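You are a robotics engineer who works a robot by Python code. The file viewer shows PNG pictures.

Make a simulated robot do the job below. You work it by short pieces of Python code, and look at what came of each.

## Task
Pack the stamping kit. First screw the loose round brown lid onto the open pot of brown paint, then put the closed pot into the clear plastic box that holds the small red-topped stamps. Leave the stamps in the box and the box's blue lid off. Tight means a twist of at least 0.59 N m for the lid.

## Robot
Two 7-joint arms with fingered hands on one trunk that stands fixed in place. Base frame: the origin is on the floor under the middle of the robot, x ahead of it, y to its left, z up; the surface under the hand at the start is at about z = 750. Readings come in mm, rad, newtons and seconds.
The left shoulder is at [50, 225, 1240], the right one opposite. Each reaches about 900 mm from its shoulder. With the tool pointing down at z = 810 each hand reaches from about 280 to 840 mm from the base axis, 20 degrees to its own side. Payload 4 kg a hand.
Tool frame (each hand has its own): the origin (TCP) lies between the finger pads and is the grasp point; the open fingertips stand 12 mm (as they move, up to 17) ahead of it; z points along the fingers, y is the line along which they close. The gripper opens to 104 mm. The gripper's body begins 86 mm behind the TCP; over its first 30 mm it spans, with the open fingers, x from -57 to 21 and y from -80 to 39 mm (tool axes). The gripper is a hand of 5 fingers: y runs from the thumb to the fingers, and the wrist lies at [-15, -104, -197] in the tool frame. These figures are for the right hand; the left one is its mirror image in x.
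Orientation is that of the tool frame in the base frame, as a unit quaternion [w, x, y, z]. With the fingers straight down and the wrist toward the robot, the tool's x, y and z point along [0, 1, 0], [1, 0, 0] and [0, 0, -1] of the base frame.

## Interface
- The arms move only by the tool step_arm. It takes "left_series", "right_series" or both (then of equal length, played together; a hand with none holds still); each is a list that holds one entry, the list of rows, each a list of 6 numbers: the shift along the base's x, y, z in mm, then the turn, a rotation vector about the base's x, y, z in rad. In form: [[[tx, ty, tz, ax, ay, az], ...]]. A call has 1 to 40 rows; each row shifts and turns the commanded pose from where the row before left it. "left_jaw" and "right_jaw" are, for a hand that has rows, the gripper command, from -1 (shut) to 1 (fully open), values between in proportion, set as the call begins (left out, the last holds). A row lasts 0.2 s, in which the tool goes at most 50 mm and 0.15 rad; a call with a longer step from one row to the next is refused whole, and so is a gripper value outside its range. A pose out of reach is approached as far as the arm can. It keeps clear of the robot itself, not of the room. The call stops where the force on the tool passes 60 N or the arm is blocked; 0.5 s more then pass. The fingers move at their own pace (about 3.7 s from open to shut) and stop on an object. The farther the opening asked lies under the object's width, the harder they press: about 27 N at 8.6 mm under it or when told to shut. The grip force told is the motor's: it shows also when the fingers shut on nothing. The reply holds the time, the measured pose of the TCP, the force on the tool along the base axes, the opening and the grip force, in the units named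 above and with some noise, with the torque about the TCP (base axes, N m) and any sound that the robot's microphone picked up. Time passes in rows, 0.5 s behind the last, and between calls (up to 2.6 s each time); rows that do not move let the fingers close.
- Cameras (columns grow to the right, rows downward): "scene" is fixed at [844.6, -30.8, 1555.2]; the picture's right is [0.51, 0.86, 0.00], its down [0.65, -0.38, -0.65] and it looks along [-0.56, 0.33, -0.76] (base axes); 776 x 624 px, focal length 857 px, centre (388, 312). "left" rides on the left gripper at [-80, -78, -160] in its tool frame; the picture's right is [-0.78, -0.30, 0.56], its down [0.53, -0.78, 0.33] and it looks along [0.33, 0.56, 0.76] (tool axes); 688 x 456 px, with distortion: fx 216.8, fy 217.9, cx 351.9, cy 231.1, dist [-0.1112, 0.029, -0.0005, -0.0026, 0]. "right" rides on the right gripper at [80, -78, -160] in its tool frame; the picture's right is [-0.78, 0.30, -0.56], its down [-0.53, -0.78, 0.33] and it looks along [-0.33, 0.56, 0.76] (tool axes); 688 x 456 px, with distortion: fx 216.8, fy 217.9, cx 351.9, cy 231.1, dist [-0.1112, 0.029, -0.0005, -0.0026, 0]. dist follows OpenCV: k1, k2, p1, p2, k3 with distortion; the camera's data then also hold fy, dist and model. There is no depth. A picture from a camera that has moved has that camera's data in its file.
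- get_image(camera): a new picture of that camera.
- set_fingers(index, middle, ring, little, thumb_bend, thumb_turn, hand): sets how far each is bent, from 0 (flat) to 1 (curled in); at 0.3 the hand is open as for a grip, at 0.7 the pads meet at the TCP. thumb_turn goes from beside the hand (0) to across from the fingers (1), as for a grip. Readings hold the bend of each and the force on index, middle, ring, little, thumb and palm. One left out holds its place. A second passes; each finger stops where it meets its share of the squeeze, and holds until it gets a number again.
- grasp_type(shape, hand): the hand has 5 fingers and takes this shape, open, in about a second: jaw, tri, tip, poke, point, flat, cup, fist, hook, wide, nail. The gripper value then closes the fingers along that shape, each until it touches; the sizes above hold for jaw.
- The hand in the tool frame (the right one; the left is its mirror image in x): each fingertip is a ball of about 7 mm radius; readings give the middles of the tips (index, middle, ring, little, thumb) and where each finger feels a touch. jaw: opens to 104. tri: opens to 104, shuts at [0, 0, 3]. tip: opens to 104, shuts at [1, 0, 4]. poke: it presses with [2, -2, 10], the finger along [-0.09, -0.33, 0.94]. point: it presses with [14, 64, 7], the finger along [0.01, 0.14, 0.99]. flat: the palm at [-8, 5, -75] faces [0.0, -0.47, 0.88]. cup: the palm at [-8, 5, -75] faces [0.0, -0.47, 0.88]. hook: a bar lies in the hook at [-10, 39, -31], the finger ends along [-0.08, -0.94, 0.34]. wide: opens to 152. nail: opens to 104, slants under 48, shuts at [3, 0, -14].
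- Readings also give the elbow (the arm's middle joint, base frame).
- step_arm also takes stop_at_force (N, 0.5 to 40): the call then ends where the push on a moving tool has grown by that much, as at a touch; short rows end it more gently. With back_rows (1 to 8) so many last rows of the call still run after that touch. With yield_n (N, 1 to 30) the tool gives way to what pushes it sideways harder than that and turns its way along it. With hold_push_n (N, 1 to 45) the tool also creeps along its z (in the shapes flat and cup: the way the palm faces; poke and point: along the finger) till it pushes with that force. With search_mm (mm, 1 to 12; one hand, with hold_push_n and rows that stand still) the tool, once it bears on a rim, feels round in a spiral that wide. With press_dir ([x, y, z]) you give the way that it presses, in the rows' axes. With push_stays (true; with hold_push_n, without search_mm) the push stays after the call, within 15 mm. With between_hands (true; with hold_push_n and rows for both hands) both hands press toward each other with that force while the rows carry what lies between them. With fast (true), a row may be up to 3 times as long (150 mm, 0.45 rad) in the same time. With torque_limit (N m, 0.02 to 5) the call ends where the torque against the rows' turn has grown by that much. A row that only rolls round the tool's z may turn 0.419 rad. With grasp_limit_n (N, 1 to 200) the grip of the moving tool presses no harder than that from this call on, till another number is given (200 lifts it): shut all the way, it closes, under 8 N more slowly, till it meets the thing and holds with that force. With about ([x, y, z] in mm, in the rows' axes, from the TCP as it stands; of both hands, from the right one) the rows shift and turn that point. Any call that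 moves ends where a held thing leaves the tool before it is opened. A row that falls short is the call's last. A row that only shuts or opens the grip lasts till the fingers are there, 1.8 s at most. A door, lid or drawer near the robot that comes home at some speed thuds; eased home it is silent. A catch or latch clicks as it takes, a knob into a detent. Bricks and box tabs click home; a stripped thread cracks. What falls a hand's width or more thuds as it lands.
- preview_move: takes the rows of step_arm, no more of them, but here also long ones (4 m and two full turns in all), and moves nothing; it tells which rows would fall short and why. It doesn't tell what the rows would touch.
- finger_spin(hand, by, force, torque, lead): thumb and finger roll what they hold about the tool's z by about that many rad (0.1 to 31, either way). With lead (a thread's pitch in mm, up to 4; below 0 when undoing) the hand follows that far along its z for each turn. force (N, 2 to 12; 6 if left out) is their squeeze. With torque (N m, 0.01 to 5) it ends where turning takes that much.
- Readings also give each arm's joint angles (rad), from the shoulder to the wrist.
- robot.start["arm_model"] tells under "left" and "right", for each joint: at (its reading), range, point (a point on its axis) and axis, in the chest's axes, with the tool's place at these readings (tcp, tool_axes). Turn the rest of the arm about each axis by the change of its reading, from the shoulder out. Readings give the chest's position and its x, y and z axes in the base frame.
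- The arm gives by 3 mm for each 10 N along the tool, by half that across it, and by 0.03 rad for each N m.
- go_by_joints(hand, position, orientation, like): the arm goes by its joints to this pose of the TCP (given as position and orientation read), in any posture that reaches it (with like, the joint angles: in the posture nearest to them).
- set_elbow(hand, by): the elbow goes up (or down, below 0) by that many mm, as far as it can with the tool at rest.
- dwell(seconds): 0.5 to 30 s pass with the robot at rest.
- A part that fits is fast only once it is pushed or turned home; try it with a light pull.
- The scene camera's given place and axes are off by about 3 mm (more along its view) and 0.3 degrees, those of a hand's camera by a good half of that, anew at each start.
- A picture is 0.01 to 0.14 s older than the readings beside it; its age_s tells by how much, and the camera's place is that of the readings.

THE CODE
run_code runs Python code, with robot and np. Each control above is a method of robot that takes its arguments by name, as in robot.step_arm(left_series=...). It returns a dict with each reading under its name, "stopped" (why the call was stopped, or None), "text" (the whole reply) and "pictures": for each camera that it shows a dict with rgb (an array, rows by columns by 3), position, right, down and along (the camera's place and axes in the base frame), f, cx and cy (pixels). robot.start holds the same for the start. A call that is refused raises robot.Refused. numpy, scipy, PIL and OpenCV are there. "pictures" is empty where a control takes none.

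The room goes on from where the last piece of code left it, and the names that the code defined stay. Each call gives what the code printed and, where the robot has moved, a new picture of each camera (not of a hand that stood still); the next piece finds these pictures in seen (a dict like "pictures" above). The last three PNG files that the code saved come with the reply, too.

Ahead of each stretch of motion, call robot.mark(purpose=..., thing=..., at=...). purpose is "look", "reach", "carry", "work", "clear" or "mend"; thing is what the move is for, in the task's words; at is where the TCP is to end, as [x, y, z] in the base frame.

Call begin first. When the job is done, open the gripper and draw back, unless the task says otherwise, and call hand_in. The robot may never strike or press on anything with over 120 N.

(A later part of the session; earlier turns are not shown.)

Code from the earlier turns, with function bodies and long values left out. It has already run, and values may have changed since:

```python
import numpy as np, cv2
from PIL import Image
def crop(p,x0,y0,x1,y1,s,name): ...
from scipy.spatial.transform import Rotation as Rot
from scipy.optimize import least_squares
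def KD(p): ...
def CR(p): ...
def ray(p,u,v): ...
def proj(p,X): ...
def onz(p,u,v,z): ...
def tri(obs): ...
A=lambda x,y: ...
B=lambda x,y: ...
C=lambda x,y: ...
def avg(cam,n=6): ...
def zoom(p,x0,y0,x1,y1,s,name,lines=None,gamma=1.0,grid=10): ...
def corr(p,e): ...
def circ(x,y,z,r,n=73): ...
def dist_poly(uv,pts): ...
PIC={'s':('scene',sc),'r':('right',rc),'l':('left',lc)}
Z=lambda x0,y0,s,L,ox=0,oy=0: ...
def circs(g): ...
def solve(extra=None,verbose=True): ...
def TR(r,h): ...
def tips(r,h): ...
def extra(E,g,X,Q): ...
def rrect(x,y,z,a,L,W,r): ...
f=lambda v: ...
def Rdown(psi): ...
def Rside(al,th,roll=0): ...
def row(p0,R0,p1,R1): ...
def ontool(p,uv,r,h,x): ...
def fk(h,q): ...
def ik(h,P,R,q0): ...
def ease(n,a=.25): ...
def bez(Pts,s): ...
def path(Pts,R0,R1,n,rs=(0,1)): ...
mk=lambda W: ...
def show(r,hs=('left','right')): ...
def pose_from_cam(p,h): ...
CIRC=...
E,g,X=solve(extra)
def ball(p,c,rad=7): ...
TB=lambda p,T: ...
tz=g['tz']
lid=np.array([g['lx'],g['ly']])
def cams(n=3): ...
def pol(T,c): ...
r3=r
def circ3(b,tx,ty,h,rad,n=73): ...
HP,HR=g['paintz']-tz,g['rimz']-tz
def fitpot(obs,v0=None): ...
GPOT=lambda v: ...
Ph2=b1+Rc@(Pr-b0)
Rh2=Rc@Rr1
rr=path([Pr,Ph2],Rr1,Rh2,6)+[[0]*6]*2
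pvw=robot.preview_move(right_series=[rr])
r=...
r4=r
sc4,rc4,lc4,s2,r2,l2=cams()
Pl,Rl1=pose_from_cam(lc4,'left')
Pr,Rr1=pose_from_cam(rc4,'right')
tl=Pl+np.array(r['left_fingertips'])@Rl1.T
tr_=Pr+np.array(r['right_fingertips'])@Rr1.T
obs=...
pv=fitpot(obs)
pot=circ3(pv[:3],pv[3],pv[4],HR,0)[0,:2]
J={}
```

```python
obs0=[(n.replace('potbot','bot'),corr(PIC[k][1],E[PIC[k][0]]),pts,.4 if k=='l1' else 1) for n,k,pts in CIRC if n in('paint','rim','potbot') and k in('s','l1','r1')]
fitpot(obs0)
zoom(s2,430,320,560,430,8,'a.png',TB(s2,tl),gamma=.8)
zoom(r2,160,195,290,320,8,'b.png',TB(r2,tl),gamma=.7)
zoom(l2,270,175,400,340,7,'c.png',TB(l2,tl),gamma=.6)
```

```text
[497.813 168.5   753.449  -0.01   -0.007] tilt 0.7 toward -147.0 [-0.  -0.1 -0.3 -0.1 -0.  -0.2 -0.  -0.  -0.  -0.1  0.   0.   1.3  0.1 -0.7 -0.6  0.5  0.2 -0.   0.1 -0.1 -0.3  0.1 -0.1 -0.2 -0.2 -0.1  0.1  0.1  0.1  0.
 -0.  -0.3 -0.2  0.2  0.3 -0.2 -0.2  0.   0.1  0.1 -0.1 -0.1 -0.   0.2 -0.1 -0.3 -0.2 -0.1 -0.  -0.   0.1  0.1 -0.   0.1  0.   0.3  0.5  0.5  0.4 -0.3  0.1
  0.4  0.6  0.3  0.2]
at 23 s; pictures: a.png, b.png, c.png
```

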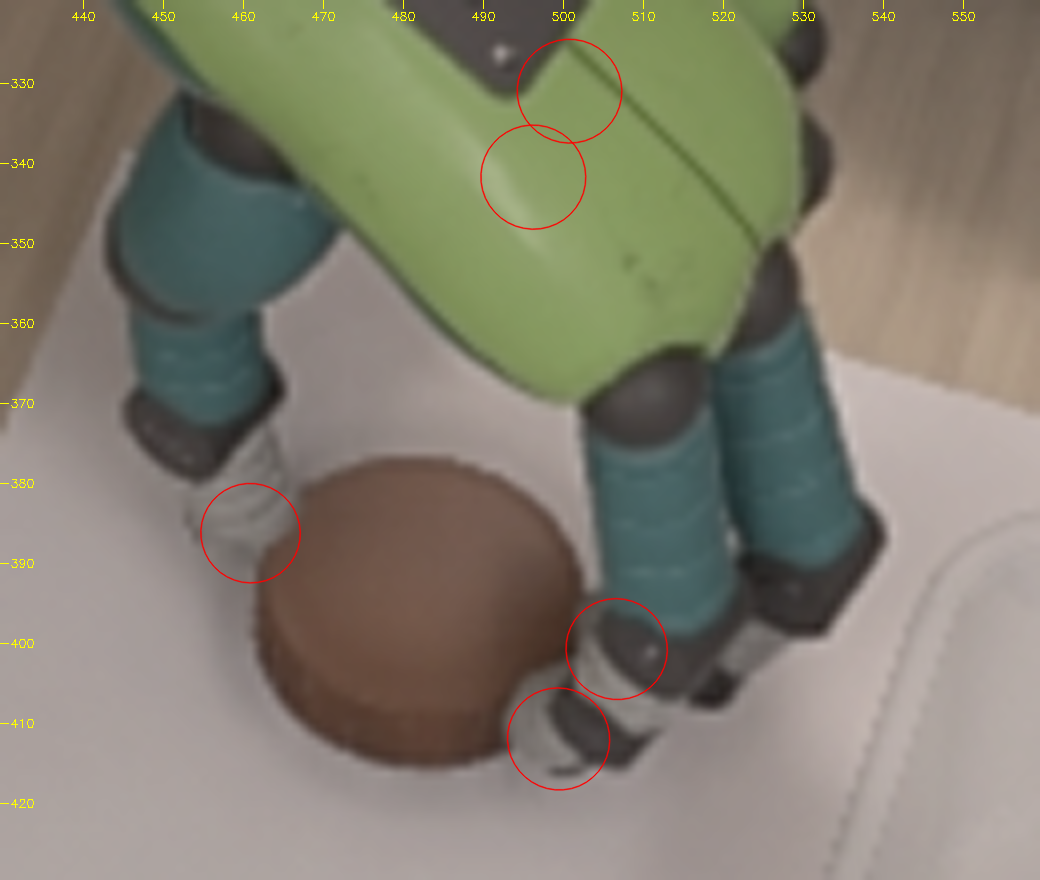

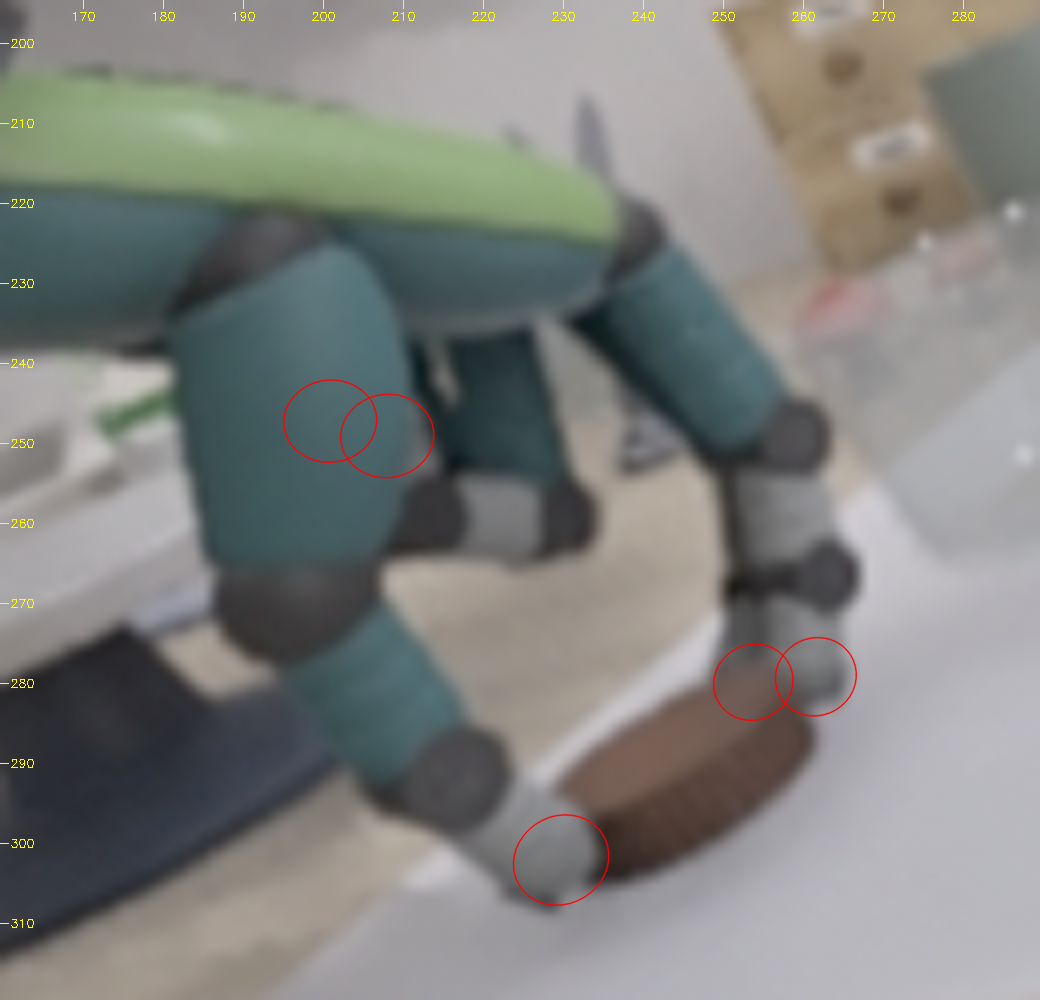

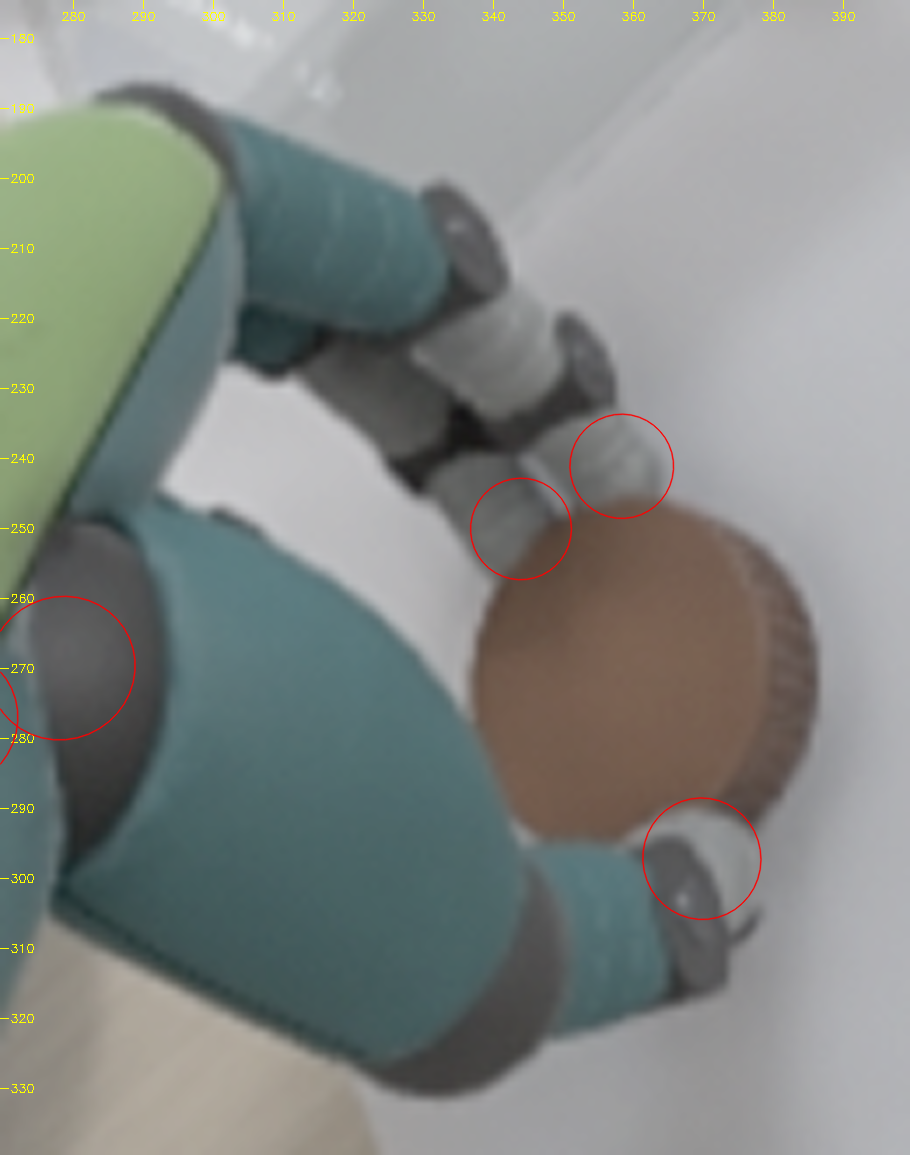

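```python
for n,p,uv,x in [('ipip',s2,(511,401),-18),('idip',s2,(503,411),-16),('mpip',s2,(528.5,393),1),('mdip',s2,(516,404),3),('tIP',s2,(450.5,375),-9),('ipip',r2,(259,249),-18),('idip',r2,(263,266.5),-16),('rpip',r2,(229.5,259),21),('rdip',r2,(213,259),20),('tIP',r2,(217,291.5),-9)]:
    print(n,ontool(p,uv,r4,'left',x))
def seg(a,b,ra,rb,n=8):
    t=np.linspace(0,1,n)[:,None];return np.c_[np.array(a)*(1-t)+np.array(b)*t,ra*(1-t)+rb*t]
def chain(P,Rr_): return np.vstack([seg(P[i],P[i+1],Rr_[i],Rr_[i+1]) for i in range(len(P)-1)])
def leftm(o=0):
    return dict(index=chain([(-9,25+o,4),(-10,34+o*.85,-10),(-11,42.5+o*.5,-35),(-11,31,-83)],[6.3,7,8.5,9.5]),
     middle=chain([(8.5,25+o,3.5),(9,37+o*.85,-8),(9,51+o*.5,-33),(9,35,-80)],[6.3,7,8.5,9.5]),
     ring=chain([(25,-7,-64),(26,-2,-47),(28,22,-34),(28,27,-78)],[6,6.5,8,9]),
     little=chain([(37,-7,-70),(39,-3,-56),(43,15,-45),(46,17,-78)],[6,6,7,9]),
     thumb=chain([(-.7,-27.6-o,3.3),(-2,-37-o*.8,-18),(-5,-43-o*.4,-56),(-10,-27,-102)],[7.5,9,12.5,15]),
     wrist=chain([(15,-50,-125),(15,-104,-197)],[33,42]),cam=chain([(-15,-80,-170),(-84,-83,-174)],[10,26]))
rightm=dict(index=chain([(12,92,-18.6),(12,79.5,-30),(12,61,-47.4),(12,30,-79)],[6.3,7,8.5,10]),
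     middle=chain([(-14,37,9),(-13,47,-8),(-11,57,-36),(-9,33,-77)],[6.3,7,8.5,10]),
     thumb=chain([(0,-22,5),(2,-30,-15),(5,-38,-50),(10,-27,-102)],[7.5,9,12.5,15]),
     palm=chain([(8,25,-84),(3,-45,-118)],[14,18]),
     wrist=chain([(-15,-50,-125),(-15,-104,-197)],[33,42]),cam=chain([(15,-80,-170),(84,-83,-174)],[10,26]))
def clear(PL,RL,PR,RR,o=0,rm=None):
    best=(1e9,)
    for a,Aa in leftm(o).items():
        Aw=PL+Aa[:,:3]@RL.T
        for b,Bb in (rm or rightm).items():
            Bw=PR+Bb[:,:3]@RR.T
            d=(np.linalg.norm(Aw[:,None]-Bw[None],axis=2)-Aa[:,3:4]-Bb[None,:,3]).min()
            if d<best[0]: best=(round(float(d),1),a,b)
    return best
ZL=tz+63
def scan(PR,RR,c,o,rm=None): return [clear(np.r_[c,ZL],Rdown(a),PR,RR,o,rm)[0] for a in AS]
AS=list(range(120,-241,-15));print('     ',' '.join(f'{a:5d}' for a in AS))
pf=lambda n,v:print(f'{n:5s}',' '.join(f'{a:5.0f}' for a in v))
for o in(0,7): pf('now%d'%o,scan(Pr,Rr1,pot,o))
gp=Rr1.T@(circ3(pv[:3],pv[3],pv[4],22,0)[0]-Pr);print(gp)
for th,ro,gpp in [(19,-23,gp),(19,-15,gp),(19,-15,np.array([-9,0,3])),(14,-15,np.array([-9,0,3])),(14,-15,np.array([-9,-8,3])),(19,-23,np.array([-9,-8,3])),(14,-23,np.array([-9,-8,3]))]:
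    R=Rside(102,th,ro);P=np.r_[pot,tz+22]-R@gpp;print(th,ro,gpp)
    for o in (0,7): pf(str(o),scan(P,R,pot,o))
```

```text
ipip [-18.   39.1 -38.6]
idip [-16.   31.9 -11.5]
mpip [  1.   50.5 -38.6]
mdip [ 3.  38.9 -6.5]
tIP [ -9.  -37.3 -20. ]
ipip [-18.   38.8 -37.8]
idip [-16.   32.9 -12.7]
rpip [ 21.   16.  -39.9]
rdip [ 20.   -6.  -51.8]
tIP [ -9.  -37.7 -20.5]
        120   105    90    75    60    45    30    15     0   -15   -30   -45   -60   -75   -90  -105  -120  -135  -150  -165  -180  -195  -210  -225  -240
now0     -4     1     8    17    14    10     6    -1    -6    -8   -12   -12   -11    -6     1     5     9    14    10     7     0    -4    -7    -7    -4
now7     -9    -2     6    15    15    10     4    -4    -9   -12   -14   -13   -13    -9    -2     5     9    14    10     4    -4    -9   -12   -12    -9
[-12.097   8.051   0.387]
19 -23 [-12.097   8.051   0.387]
0        -0     5    12    19    15    12     8     2    -2    -4    -8    -9    -7    -2     5     9    13    16    12     9     3    -2    -4    -3    -0
7        -5     1    10    19    16    12     6    -1    -6    -8   -12   -13   -10    -5     3     9    13    17    12     6    -2    -7    -9    -8    -5
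19 -15 [-12.097   8.051   0.387]
0         5    10    17    22    18    16    14     9     5     3    -0    -2    -1     3     9    15    17    17    17    14    10     5     3     3     5
7         0     6    13    19    14    12    12     6     1    -2    -5    -6    -5    -0     6    14    13    14    13    12     6     0    -2    -2     0
19 -15 [-9  0  3]
0        13    18    21    16    13    12    14    16    12    10     6     5     6    10    16    14    14    15    14    15    17    12    10    10    13
7         8    14    19    13     9     9    12    14     8     6     2     1     2     7    13    10    10    11    11    13    13     8     5     5     8
14 -15 [-9  0  3]
0        17    22    23    18    15    15    16    17    16    15    11    10    11    15    18    16    16    17    16    17    18    16    14    15    17
7        12    18    21    15    12    12    14    16    12    10     6     5     7    12    16    13    13    14    13    16    15    12     9    10    12
14 -15 [-9 -8  3]
0        22    21    16    12    10    11    13    15    18    18    14    13    14    15    12    11    12    12    12    14    16    18    18    19    22
7        17    21    14     9     7     9    13    17    16    14    10     9    11    14    10     8    10     9    11    14    18    15    13    14    17
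19 -23 [-9 -8  3]
0        11    17    17    13    11    12    14    12     8     4     1     0     2     8    13    12    14    13    13    15    14     9     8     8    11
7         7    13    15    10     8    10    12    10     4     1    -3    -3    -1     5    11    10    11    10    12    11    10     4     2     3     7
14 -23 [-9 -8  3]
0        16    21    19    15    14    14    16    16    12     8     5     5     8    13    16    15    16    16    16    16    16    13    12    12    16
7        11    18    17    13    11    13    13    13     9     5     1     1     4    10    14    12    14    13    14    11    11     8     6     7    11
at 23 s; pictures: none, as the robot has not moved
```

```python
td=np.array([pv[3]+.010,pv[4]+.007]);u=td/np.linalg.norm(td)
Rc=Rot.from_rotvec(np.radians(4.0)*np.array([u[1],-u[0],0])).as_matrix()
piv=np.r_[pv[:2]+u*15,tz]
Ph3=piv+Rc@(Pr-piv);Rh3=Rc@Rr1;print(Ph3-Pr,Rh3.T@[0,0,1],Rc@Rot.from_rotvec([-td[1],td[0],0]).as_matrix()@[0,0,1])
pot=pv[:2]-[.5,.3]
for o in (0,6): pf(str(o),scan(Ph3,Rh3,pot,o))
PS0=92
Lh=np.r_[pot,840.]
rl=path([Pl,Pl+[0,0,110],np.r_[pot,880.]+[-15,35,0],Lh],Rl1,Rdown(PS0),14,(.12,.95))
P,R=Pl.copy(),Rl1.copy();q=np.array(r3['left_joint angles'])
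for w in rl:
    P=P+w[:3];R=Rot.from_rotvec(w[3:]).as_matrix()@R;q,e=ik('left',P,R,q);print(P.round(),clear(P,R,Ph3,Rh3),q.round(2),round(e,1),fk('left',q)[2][3].round())
print(robot.preview_move(left_series=[rl+[[0,0,-22,0,0,0],[0,0,0,0,0,-1.2],[0,0,0,0,0,1.2]]])['text'])
```

```text
[ 1.786  0.806 -0.191] [ 0.854  0.399 -0.335] [0.016 0.007 1.   ]
0        -2     3    10    18    16    12     8     1    -3    -5    -9   -10    -9    -5     2     8    11    16    13     9     2    -3    -5    -5    -2
6        -6    -1     7    17    17    12     6    -1    -6    -9   -12   -12   -11    -7     0     8    11    16    12     6    -2    -7   -10    -9    -6
[423. 334. 770.] (149.4, 'thumb', 'thumb') [-0.05  0.88 -0.49  2.03  0.1  -1.26  1.29] 0.0 [  57.  488. 1009.]
[424. 333. 783.] (150.2, 'thumb', 'thumb') [-0.04  0.89 -0.48  2.06  0.12 -1.29  1.28] 0.0 [  59.  491. 1012.]
[426. 329. 801.] (147.0, 'thumb', 'thumb') [-0.01  0.88 -0.47  2.1   0.13 -1.38  1.3 ] 0.0 [  65.  488. 1009.]
[430. 320. 820.] (138.7, 'thumb', 'thumb') [ 0.05  0.81 -0.47  2.12  0.1  -1.54  1.34] 0.0 [ 79. 473. 994.]
[437. 307. 836.] (128.3, 'thumb', 'thumb') [ 0.12  0.73 -0.49  2.13  0.06 -1.7   1.39] 0.0 [ 99. 452. 977.]
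[444. 292. 848.] (116.6, 'thumb', 'thumb') [ 0.19  0.64 -0.51  2.11  0.01 -1.84  1.43] 0.0 [122. 426. 962.]
[453. 274. 856.] (104.5, 'thumb', 'thumb') [ 0.26  0.55 -0.54  2.06 -0.05 -1.97  1.49] 0.0 [145. 399. 951.]
[462. 256. 861.] (93.1, 'thumb', 'thumb') [ 0.19  0.2  -0.33  2.   -0.42 -1.99  1.23] 0.0 [135. 289. 906.]
[471. 237. 863.] (83.1, 'thumb', 'thumb') [ 0.22  0.02 -0.26  1.93 -0.63 -1.99  1.19] 0.0 [144. 227. 902.]
[480. 218. 862.] (71.1, 'thumb', 'index') [ 0.25 -0.11 -0.22  1.84 -0.77 -1.99  1.23] 0.0 [156. 183. 908.]
[489. 199. 858.] (50.6, 'thumb', 'index') [ 0.29 -0.21 -0.18  1.73 -0.88 -1.99  1.31] 0.0 [167. 148. 919.]
[497. 183. 851.] (31.9, 'thumb', 'index') [ 0.33 -0.28 -0.14  1.63 -0.95 -1.99  1.41] 0.0 [177. 124. 929.]
[501. 173. 843.] (20.1, 'thumb', 'index') [ 0.34 -0.3  -0.14  1.58 -0.96 -1.98  1.46] 0.0 [181. 117. 933.]
[502. 170. 840.] (16.3, 'thumb', 'index') [ 0.35 -0.31 -0.14  1.56 -0.96 -1.98  1.47] 0.0 [181. 116. 934.]
every row is in reach
left fingertips at the last pose, as now bent (base frame): [[510.0, 195.0, 814.0], [492.0, 195.0, 814.0], [477.0, 165.0, 885.0], [465.0, 164.0, 890.0], [502.0, 142.0, 816.0]]
at 25 s; pictures: scene
```

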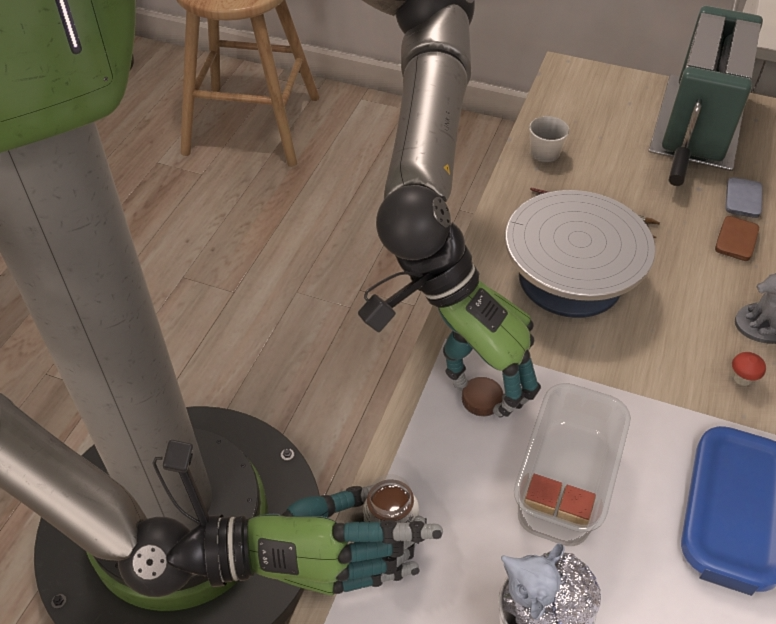

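```python
def leftm(o=0):
    return dict(index=chain([(-9,25+o,4),(-10,33+o*.85,-11.5),(-11,40+o*.5,-37.5),(-11,31,-83)],[6.3,7,8.5,9.5]),
     middle=chain([(8.5,25+o,3.5),(9,38+o*.85,-8),(9,50.5+o*.5,-36),(9,35,-80)],[6.3,7,8.5,9.5]),
     ring=chain([(25,-7,-64),(26,-6,-51),(28,17,-39),(28,27,-78)],[6,6.5,8,9]),
     little=chain([(37,-7,-70),(39,-5,-58),(43,12,-47),(46,17,-78)],[6,6,7,9]),
     thumb=chain([(-.7,-27.6-o,3.3),(-2,-37.5-o*.8,-20),(-5,-43-o*.4,-56),(-10,-27,-102)],[7.5,9,12.5,15]),
     wrist=chain([(15,-50,-125),(15,-104,-197)],[33,42]),cam=chain([(-15,-80,-170),(-84,-83,-174)],[10,26]))
AS=list(range(-75,-191,-5));print('     ',' '.join(f'{a:5d}' for a in AS))
for o in (0,6): pf(str(o),scan(Ph3,Rh3,pot,o))
PS0=-96
rl=path([Pl,Pl+[0,0,150],np.r_[pot,890.]+[-25,35,0],Lh],Rl1,Rdown(PS0),22,(.08,1.0))
P,R=Pl.copy(),Rl1.copy();q=np.array(r3['left_joint angles'])
for w in rl:
    P=P+w[:3];R=Rot.from_rotvec(w[3:]).as_matrix()@R;q,e=ik('left',P,R,q);print(P.round(),clear(P,R,Ph3,Rh3),q.round(2),round(e,1),fk('left',q)[2][3].round())
print(robot.preview_move(left_series=[rl+[[0,0,-22,0,0,0],[0,0,0,0,0,-1.35],[0,0,0,0,0,1.35]]])['text'])
```

```text
-75   -80   -85   -90   -95  -100  -105  -110  -115  -120  -125  -130  -135  -140  -145  -150  -155  -160  -165  -170  -175  -180  -185  -190
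0        -4    -2    -0     3     5     8    12    13    14    15    16    17    17    16    14    13    12    10     9     7     4     2     0    -1
6        -7    -5    -2     0     4     7    10    13    14    15    16    17    17    16    14    12    11     9     6     3     1    -2    -4    -6
[423. 334. 767.] (149.3, 'thumb', 'thumb') [-0.05  0.87 -0.5   2.02  0.09 -1.25  1.29] 0.0 [  57.  487. 1008.]
[423. 334. 773.] (150.2, 'thumb', 'thumb') [-0.04  0.88 -0.49  2.04  0.1  -1.27  1.29] 0.0 [  57.  489. 1010.]
[424. 334. 783.] (151.0, 'thumb', 'thumb') [-0.04  0.89 -0.48  2.06  0.12 -1.29  1.28] 0.0 [  59.  492. 1012.]
[424. 332. 795.] (153.4, 'thumb', 'thumb') [-0.04  0.94 -0.48  2.09  0.17 -1.25  1.23] 0.0 [  60.  502. 1026.]
[425. 330. 809.] (150.0, 'index', 'thumb') [-0.03  1.01 -0.48  2.12  0.25 -1.17  1.15] 0.0 [  62.  516. 1045.]
[427. 326. 823.] (146.2, 'index', 'thumb') [-0.01  1.08 -0.48  2.14  0.34 -1.09  1.05] 0.0 [  65.  529. 1065.]
[429. 320. 837.] (141.8, 'index', 'middle') [ 0.02  1.13 -0.49  2.15  0.43 -1.02  0.94] 0.0 [  70.  538. 1083.]
[433. 312. 849.] (136.9, 'index', 'middle') [ 0.06  1.17 -0.51  2.15  0.54 -0.95  0.81] 0.0 [  76.  544. 1096.]
[437. 303. 860.] (131.4, 'index', 'middle') [ 0.12  1.19 -0.54  2.14  0.66 -0.9   0.65] 0.0 [  83.  547. 1105.]
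[442. 292. 868.] (125.3, 'index', 'middle') [ 0.19  1.19 -0.57  2.13  0.78 -0.88  0.48] 0.0 [  92.  547. 1107.]
[447. 279. 874.] (115.9, 'middle', 'index') [ 0.25  1.18 -0.6   2.1   0.9  -0.87  0.29] 0.0 [ 102.  544. 1104.]
[453. 266. 877.] (103.4, 'middle', 'index') [ 0.32  1.15 -0.63  2.06  1.02 -0.88  0.1 ] 0.0 [ 114.  539. 1098.]
[459. 253. 879.] (91.5, 'middle', 'index') [ 0.38  1.1  -0.66  2.02  1.13 -0.91 -0.08] 0.0 [ 128.  532. 1089.]
[466. 239. 878.] (80.4, 'middle', 'index') [ 0.44  1.05 -0.69  1.97  1.23 -0.95 -0.26] 0.0 [ 143.  523. 1080.]
[472. 226. 876.] (69.2, 'middle', 'index') [ 0.49  1.   -0.71  1.91  1.31 -1.01 -0.43] 0.0 [ 158.  512. 1070.]
[478. 213. 872.] (58.0, 'middle', 'index') [ 0.54  0.94 -0.74  1.84  1.37 -1.07 -0.58] 0.0 [ 175.  499. 1061.]
[484. 201. 866.] (47.0, 'middle', 'index') [ 0.59  0.88 -0.76  1.77  1.43 -1.13 -0.74] 0.0 [ 192.  486. 1053.]
[490. 190. 859.] (36.3, 'middle', 'index') [ 0.63  0.82 -0.79  1.7   1.47 -1.19 -0.87] 0.0 [ 208.  471. 1047.]
[495. 181. 852.] (26.8, 'middle', 'index') [ 0.66  0.77 -0.81  1.63  1.5  -1.25 -1.  ] 0.0 [ 222.  458. 1042.]
[499. 175. 846.] (19.4, 'middle', 'index') [ 0.69  0.73 -0.83  1.57  1.52 -1.29 -1.09] 0.0 [ 233.  447. 1040.]
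[502. 171. 842.] (15.0, 'middle', 'index') [ 0.71  0.7  -0.85  1.53  1.53 -1.32 -1.15] 0.0 [ 240.  440. 1038.]
[502. 170. 840.] (13.5, 'middle', 'index') [ 0.71  0.69 -0.85  1.51  1.53 -1.33 -1.17] 0.0 [ 242.  437. 1038.]
every row is in reach
left fingertips at the last pose, as now bent (base frame): [[490.0, 146.0, 814.0], [508.0, 144.0, 814.0], [526.0, 171.0, 885.0], [538.0, 171.0, 890.0], [504.0, 198.0, 816.0]]
at 28 s; pictures: scene
```

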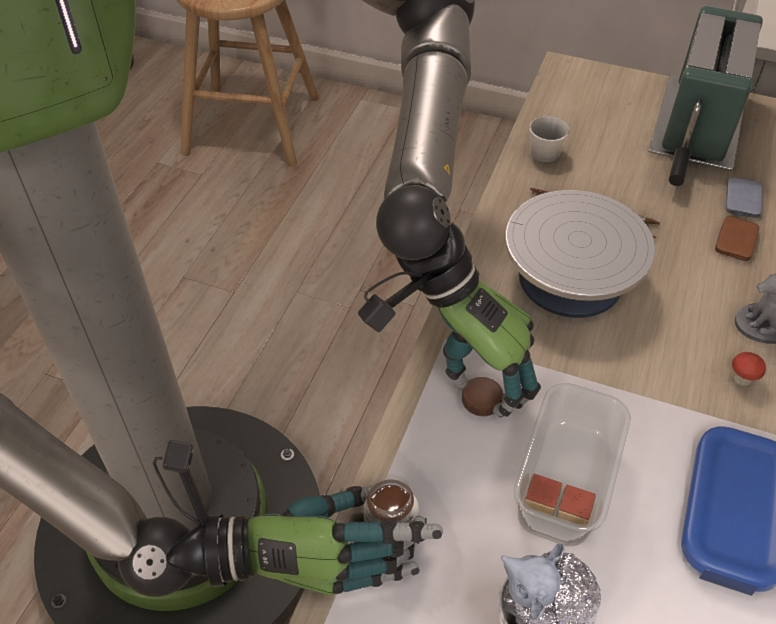

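```python
LH=g['lz']-tz;LR=g['lr']
from scipy.spatial import ConvexHull
def lidpts(v):
    return np.vstack([circ3(v[:3],v[3],v[4],h,rad,49) for h,rad in [(0.3,LR),(LH-1,LR),(LH,LR-.8)]])
def sil(p,X):
    uv=proj(p,X);h=ConvexHull(uv).vertices;return uv[np.r_[h,h[0]]]
def fitlid(obs,v0):
    f=lambda v:np.concatenate([dist_poly(sil(p,lidpts(v)),pts) for p,pts in obs])
    s=least_squares(f,v0,x_scale=[1,1,1,.02,.02],diff_step=None);v=s.x
    print(v,'tilt',np.degrees(np.hypot(v[3],v[4])).round(1),'toward',np.degrees(np.arctan2(v[4],v[3])).round(),s.fun.round(1));return v
lo=[(s2,Z(430,320,8,[(410,455),(330,474),(262,560),(254,615),(280,700),(345,752),(425,770),(490,760),(490,472),(555,522),(580,575)])),
(r2,Z(160,195,8,[(556,778),(610,727),(690,685),(817,740),(790,795),(720,850),(630,882)])),
(l2,Z(270,175,7,[(650,496),(730,523),(790,585),(820,680),(800,770),(770,818),(520,557),(480,620),(472,690),(500,790)]))]
lv=fitlid(lo,[*lid,tz,0,0])
LIN=Rl1.T@(lv[:3]-Pl);LN=Rl1.T@Rot.from_rotvec([-lv[4],lv[3],0]).as_matrix()[:,2];print('lid in hand',LIN,LN)
rr=path([Pr,Ph3],Rr1,Rh3,6);rr+=[[0]*6]*(len(rl)-6)
robot.mark(purpose='carry',thing='loose round brown lid',at=Lh.tolist())
r=robot.step_arm(left_series=[rl],right_series=[rr]);show(r);r5=r
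```

```text
[421.27  334.114 753.011  -0.024  -0.028] tilt 2.1 toward -130.0 [-0.4 -0.2  0.8  0.4  0.9  0.7  0.3 -0.1 -0.4 -0.4 -0.4  0.1 -0.5 -0.4  0.1 -0.2 -0.3  0.8  0.  -0.6  0.4 -0.4 -0.7 -1.   0.3 -0.1  0.7  1. ]
lid in hand [ 0.765 -1.905 11.979] [-0.016 -0.032 -0.999]
stopped None
t: 32.8
left_position: [501.6, 170.0, 840.3]
left_orientation: [-0.001, 0.999, -0.051, 0.003]
left_contact_force: [0.5, 0.2, -0.1]
left_wrist_torque: [0.02, 0.02, 0.0]
left_width: 36.8
left_gripper_force: 13.5
left_shape: tri
left_bend: [0.56, 0.56, 1.0, 1.0, 0.55, 1.0]
left_finger forces: [6.6, 7.2, 0.1, 0.1, 13.2, 0.0]
left_fingertips: [[-8.0, 24.8, 3.9], [8.5, 25.3, 3.5], [25.1, -3.4, -65.6], [36.8, -4.4, -71.0], [-0.7, -27.6, 3.3]]
left_touch: [[-6.9, 20.2, 3.0], [8.0, 21.0, 4.3], -, -, [1.2, -23.2, 3.8]]
left_joint angles: [0.717, 0.707, -0.867, 1.527, 1.538, -1.307, -1.162]
left_elbow: [239.6, 440.1, 1039.3]
right_position: [491.0, 168.2, 781.4]
right_orientation: [-0.346, 0.383, 0.722, 0.462]
right_contact_force: [-0.7, 1.8, 4.2]
right_wrist_torque: [0.01, 0.01, 0.01]
right_width: 103.8
right_gripper_force: 12.5
right_shape: fingers
right_bend: [0.01, 0.44, 0.49, 0.34, 0.42, 1.0]
right_finger forces: [0.0, 5.8, 6.2, 0.0, 12.2, 0.0]
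right_fingertips: [[11.9, 94.0, -21.0], [-13.8, 36.7, 9.7], [-32.0, 31.6, 4.0], [-45.0, 54.0, -17.5], [-0.3, -21.2, 3.6]]
right_touch: [-, [-13.6, 33.5, 6.5], [-29.9, 27.8, 3.8], -, [-3.0, -16.0, 4.5]]
right_joint angles: [0.33, 0.005, -0.689, 0.991, 2.218, -0.621, -1.073]
right_elbow: [176.5, -217.5, 915.1]
left joints allow a turn about the tool's z of: [2.269, -2.967]
right joints allow a turn about the tool's z of: [1.047, -0.524]
at 33 s; pictures: scene, right, left
```

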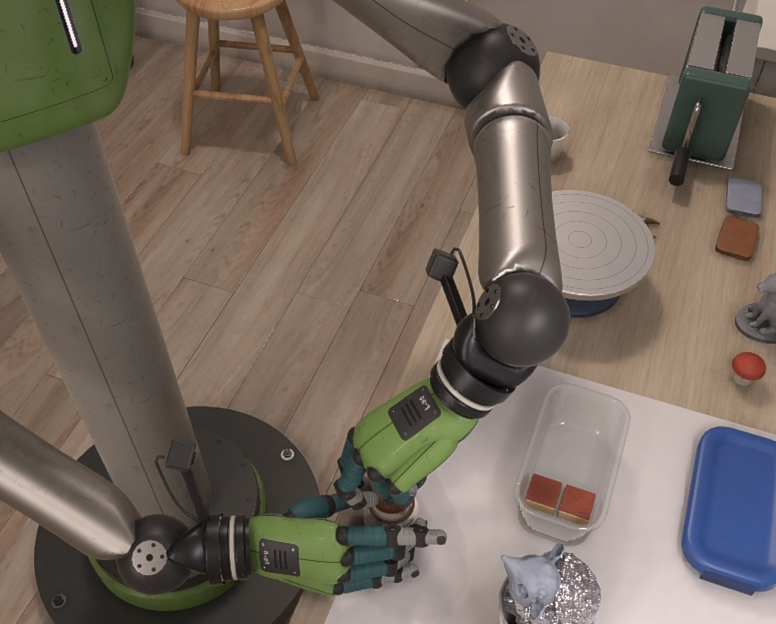

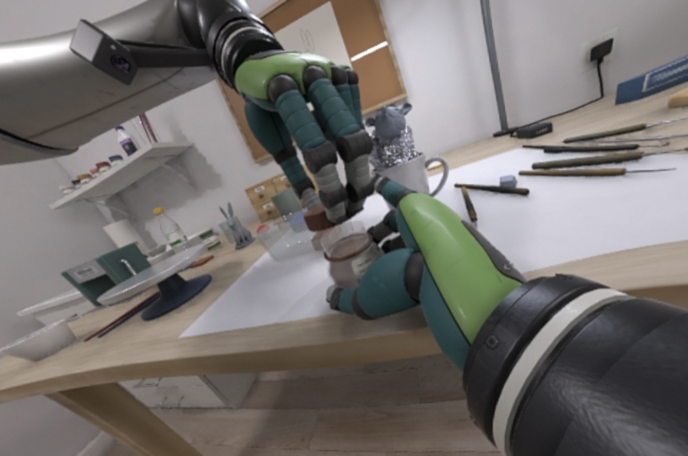

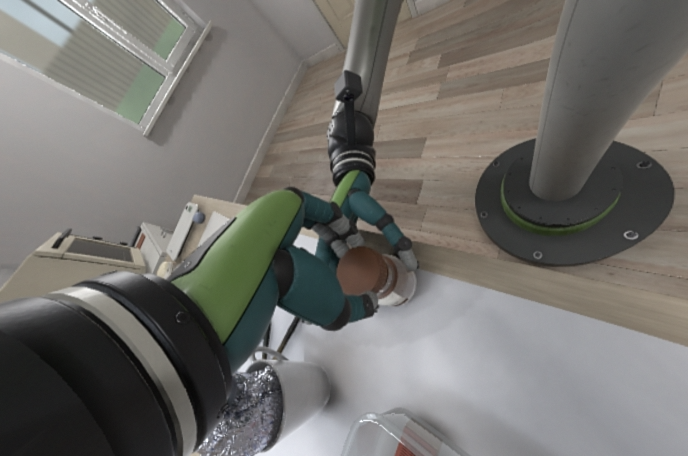

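```python
def upd(r):
    global s2,r2,l2,Pl,Rl1,Pr,Rr1,tl,tr_
    a,b,c,s2,r2,l2=cams()
    Pl,Rl1=pose_from_cam(c,'left');Pr,Rr1=pose_from_cam(b,'right');print('L',Pl,Rl1[:,2],'R',Pr)
    tl=Pl+np.array(r['left_fingertips'])@Rl1.T;tr_=Pr+np.array(r['right_fingertips'])@Rr1.T
upd(r)
def lidv():
    n=Rl1@LN;return np.r_[Pl+Rl1@LIN,n[:2]]
GL=lambda v:[(circ3(v[:3],v[3],v[4],h,LR),(0,160,255)) for h in (0,LH)]
pv0=np.r_[pot,tz,0,0];print(lidv(),pv0)
def trio(ov,name):
    im=np.hstack([zoom(s2,350,455,430,535,7,None,ov,.75),zoom(r2,295,190,389,284,6,None,ov,.75)[:560],zoom(l2,330,230,424,324,6,None,ov,.75)[:560]]);Image.fromarray(im).save(name)
trio(GL(lidv())+GPOT(pv0),'a.png')
zoom(r2,295,190,390,280,12,'b.png',None,.75)
im=np.hstack([zoom(s2,355,465,425,535,12,None,None,.75),zoom(l2,335,240,420,310,12,None,None,.75)]);Image.fromarray(im).save('c.png')
```

```text
scene None
right None
left None
L [501.819 167.789 840.767] [ 0.004 -0.001 -1.   ] R [489.711 170.598 782.13 ]
[502.817 169.592 828.789  -0.017   0.035] [502.497 170.185 753.44    0.      0.   ]
at 36 s; pictures: a.png, b.png, c.png
```

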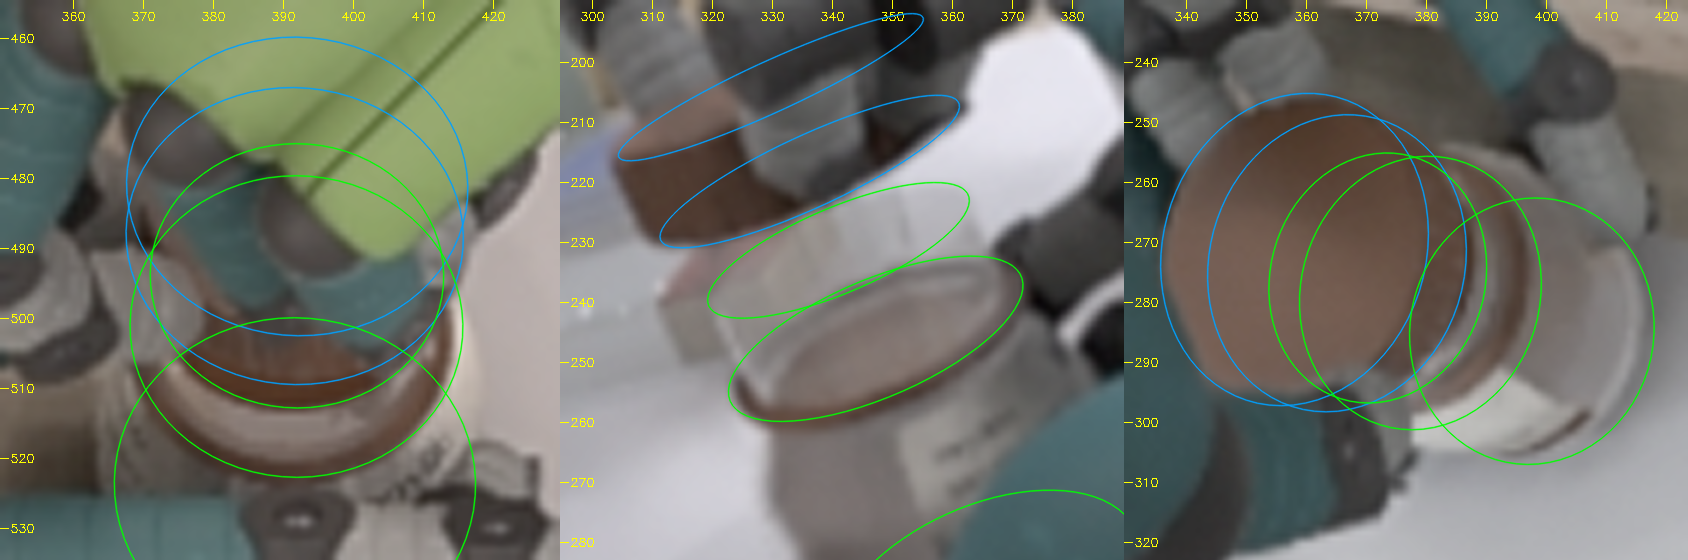

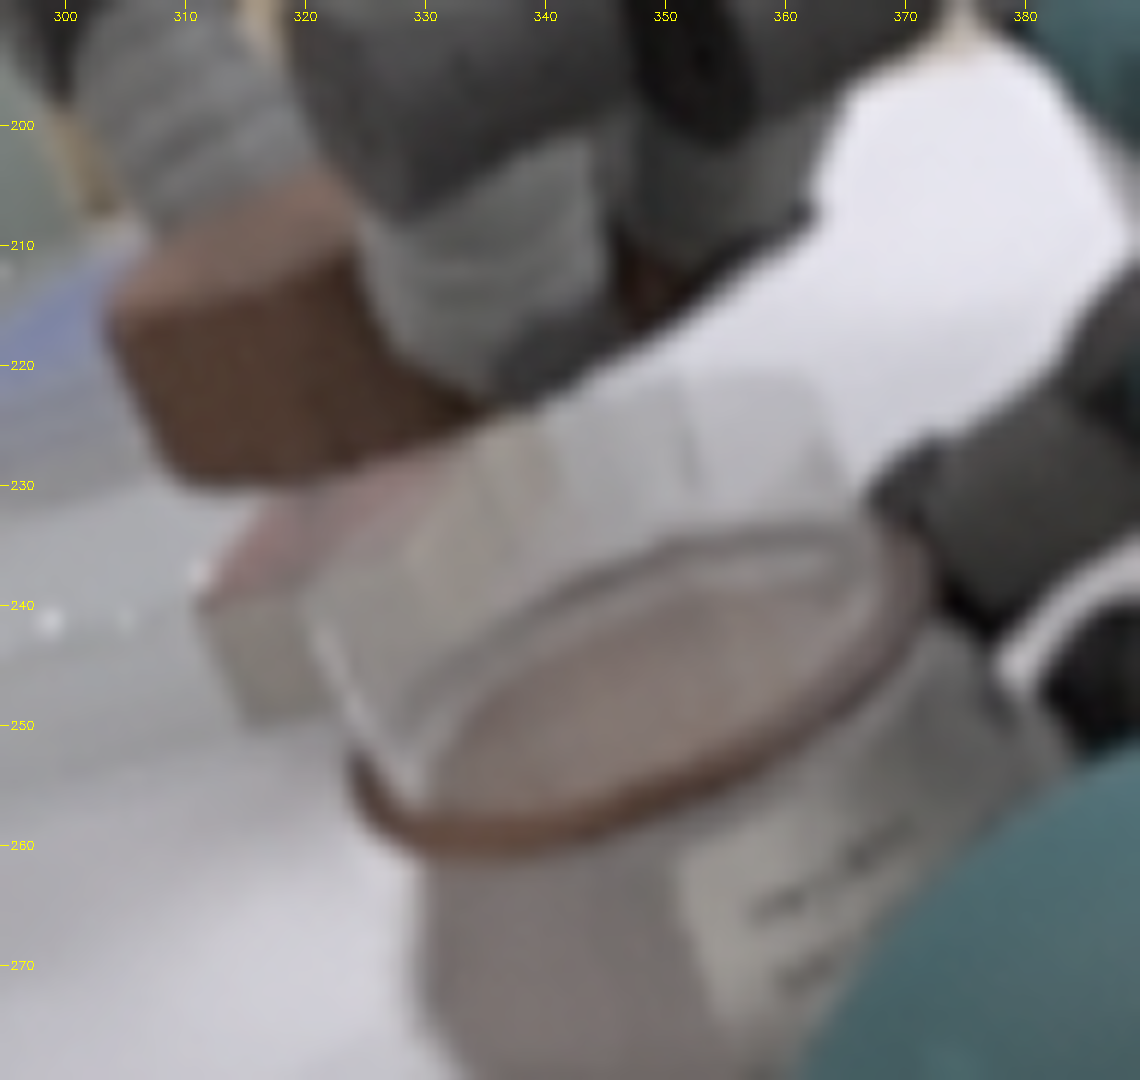

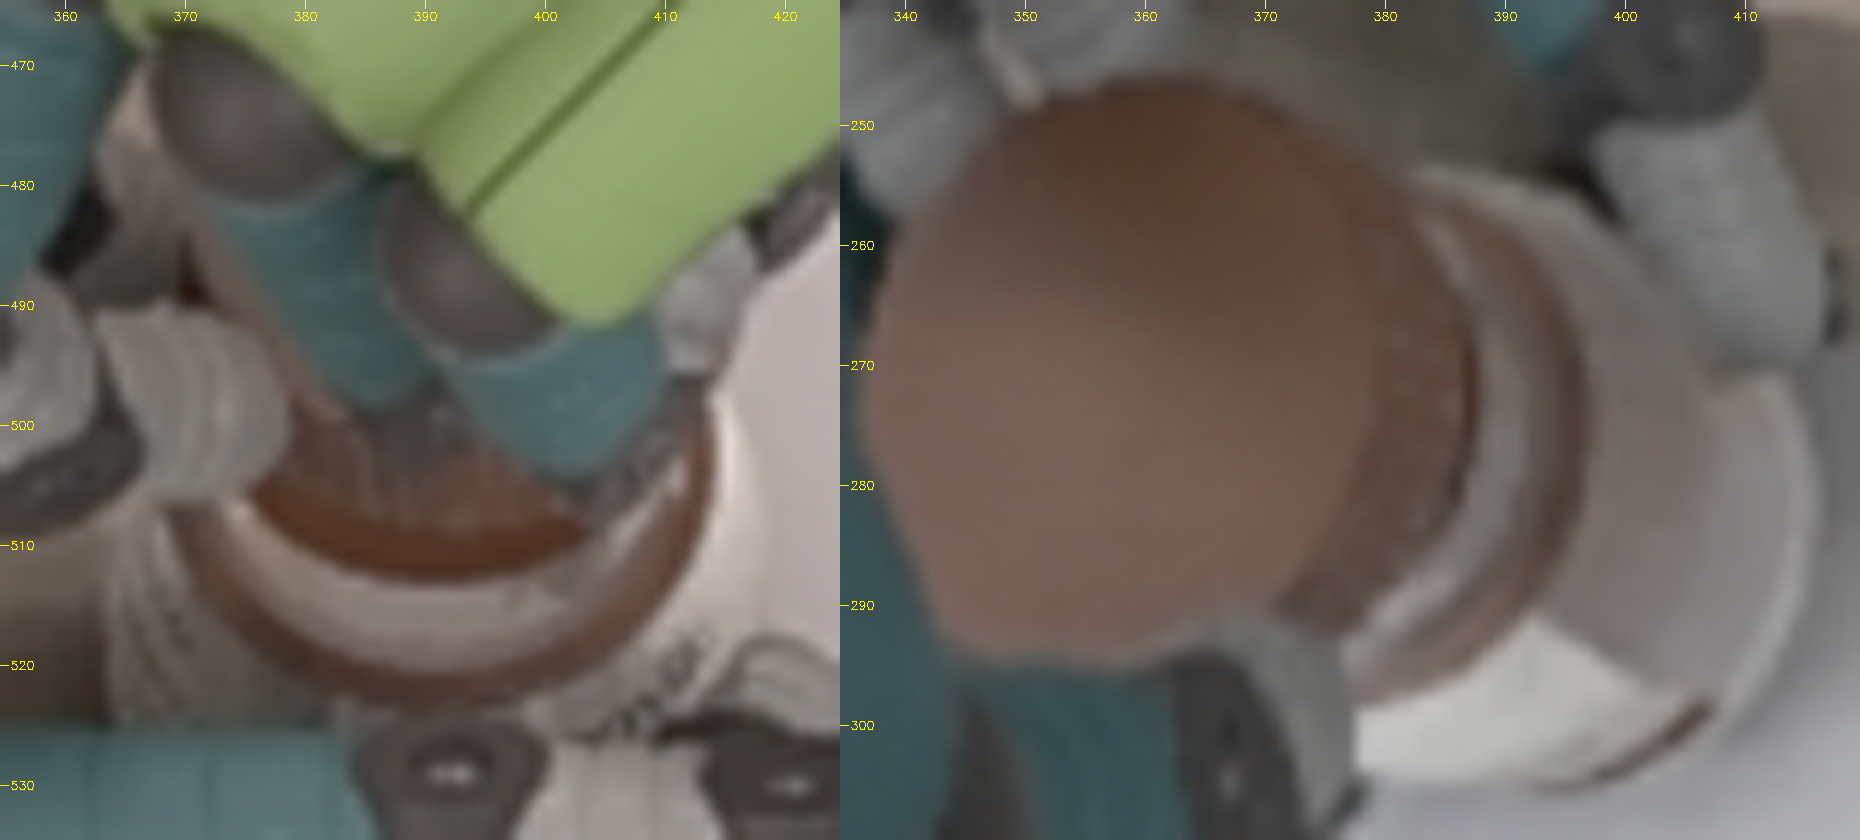

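```python
obs=[('paint',s2,Z(355,465,12,[(165,520),(205,612),(300,685),(440,712),(570,682),(670,600),(718,470)]),1),
('rim',s2,Z(355,465,12,[(250,505),(330,565),(440,587),(540,567),(590,540)]),1),
('paint',r2,Z(295,190,12,[(345,775),(375,840),(460,868),(600,850),(760,785),(880,685),(935,580),(820,517),(680,538),(520,610)]),1),
('rim',r2,Z(295,190,12,[(720,370),(790,370),(815,395),(303,600)]),.7),
('paint',l2,Z(335,240,12,[(1460,203),(1545,275),(1589,410),(1565,555),(1480,665),(1380,706)],840,0),1),
('bot',l2,Z(335,240,12,[(1800,405),(1822,520),(1790,650),(1720,740),(1600,795)],840,0),.7)]
pv=fitpot(obs,pv0);print('rim',circ3(pv[:3],pv[3],pv[4],HR,0)[0])
lo=[(s2,Z(355,465,12,[(290,480),(360,520),(450,532),(540,515)])),
(r2,Z(295,190,12,[(102,315),(125,268),(130,395),(165,468),(210,492),(300,482),(400,452),(470,427),(670,330)])),
(l2,Z(335,240,12,[(1170,72),(1060,95),(1290,108),(1400,195),(1470,380),(1440,520),(1370,610),(910,230),(858,390),(885,520)],840,0))]
lv=fitlid(lo,lidv())
```

```text
[504.048 168.974 752.833  -0.028  -0.01 ] tilt 1.7 toward -160.0 [-0.8 -0.   0.2  0.1  0.4  0.4  0.2 -1.2 -0.6 -0.1  0.2  0.4  1.1  0.3  0.7  0.9  0.9 -0.1 -0.8 -0.5  0.1  0.1 -0.  -0.1 -0.9  0.6 -0.6 -1.  -1.4 -1.2 -0.9
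 -1.1  0.4 -0.1 -0.4 -0.5 -0.4]
rim [502.308 168.352 815.795]
[502.074 170.37  829.373  -0.016  -0.004] tilt 0.9 toward -164.0 [ 0.1 -0.7 -0.7 -0.4 -0.3 -0.1 -1.  -1.  -0.5 -0.1  0.2  0.2 -0.1  0.3  0.2  0.1  0.6 -0.1 -0.2  0.6 -0.5 -0.8  0.1]
at 36 s; pictures: none, as the robot has not moved
```

```python
robot.mark(purpose='carry',thing='loose round brown lid',at=[502.0,166.5,819.0])
rows=[[.1,-1.0,-3,0,0,0],[0,-.6,-4,0,0,0],[0,0,-3.5,0,0,0],[0,0,-2,0,0,0]]+[[0,0,-1.4,0,0,0]]*10
r=robot.step_arm(left_series=[rows],stop_at_force=4);show(r)
upd(r);trio(GL(lidv())+GPOT(pv),'a.png');trio(None,'b.png')
```

```text
stopped stopped in row 13 (left hand): the force on the tool changed by as much as was asked; the commanded pose now lies on the row's line, as far along as the tool got
t: 39.2
left_position: [500.9, 168.2, 820.8]
left_orientation: [-0.002, 0.999, -0.05, 0.003]
left_contact_force: [-1.4, 0.3, 1.0]
left_wrist_torque: [0.07, -0.03, 0.03]
left_width: 37.2
left_gripper_force: 14.6
left_shape: tri
left_bend: [0.56, 0.56, 1.0, 1.0, 0.55, 1.0]
left_finger forces: [6.9, 7.6, 0.1, 0.0, 14.0, 0.0]
left_fingertips: [[-8.0, 24.8, 3.9], [8.5, 25.3, 3.5], [25.1, -3.4, -65.6], [36.8, -4.4, -71.0], [-0.7, -27.6, 3.3]]
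left_touch: [[-6.9, 19.9, 3.3], [7.9, 20.7, 3.1], -, -, [0.8, -22.6, 2.7]]
left_joint angles: [0.696, 0.686, -0.876, 1.492, 1.52, -1.281, -1.192]
left_elbow: [239.8, 433.0, 1032.1]
right_position: [491.0, 168.2, 781.9]
right_orientation: [-0.346, 0.383, 0.722, 0.461]
right_contact_force: [0.2, 0.4, 1.6]
right_wrist_torque: [0.04, 0.07, 0.01]
right_width: 104.0
right_gripper_force: 12.0
right_shape: fingers
right_bend: [0.01, 0.44, 0.49, 0.34, 0.41, 1.0]
right_finger forces: [0.0, 5.5, 6.2, 0.0, 12.2, 0.0]
right_fingertips: [[11.9, 94.0, -21.0], [-15.0, 37.8, 9.9], [-32.0, 31.6, 4.0], [-45.0, 54.0, -17.5], [-0.8, -20.6, 3.4]]
right_touch: [-, [-12.8, 33.0, 7.0], [-29.8, 28.0, 4.9], -, [-3.0, -16.8, 3.7]]
right_joint angles: [0.33, 0.009, -0.693, 0.998, 2.213, -0.614, -1.063]
right_elbow: [179.5, -215.0, 912.8]
left joints allow a turn about the tool's z of: [2.269, -3.142]
stopped in row 13 (left hand): the force on the tool changed by as much as was asked; the commanded pose now lies on the row's line, as far along as the tool got
scene None
right None
left None
L [502.197 167.233 820.305] [ 0.004  0.003 -1.   ] R [490.444 169.713 781.945]
at 40 s; pictures: scene, left, a.png, b.png
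```

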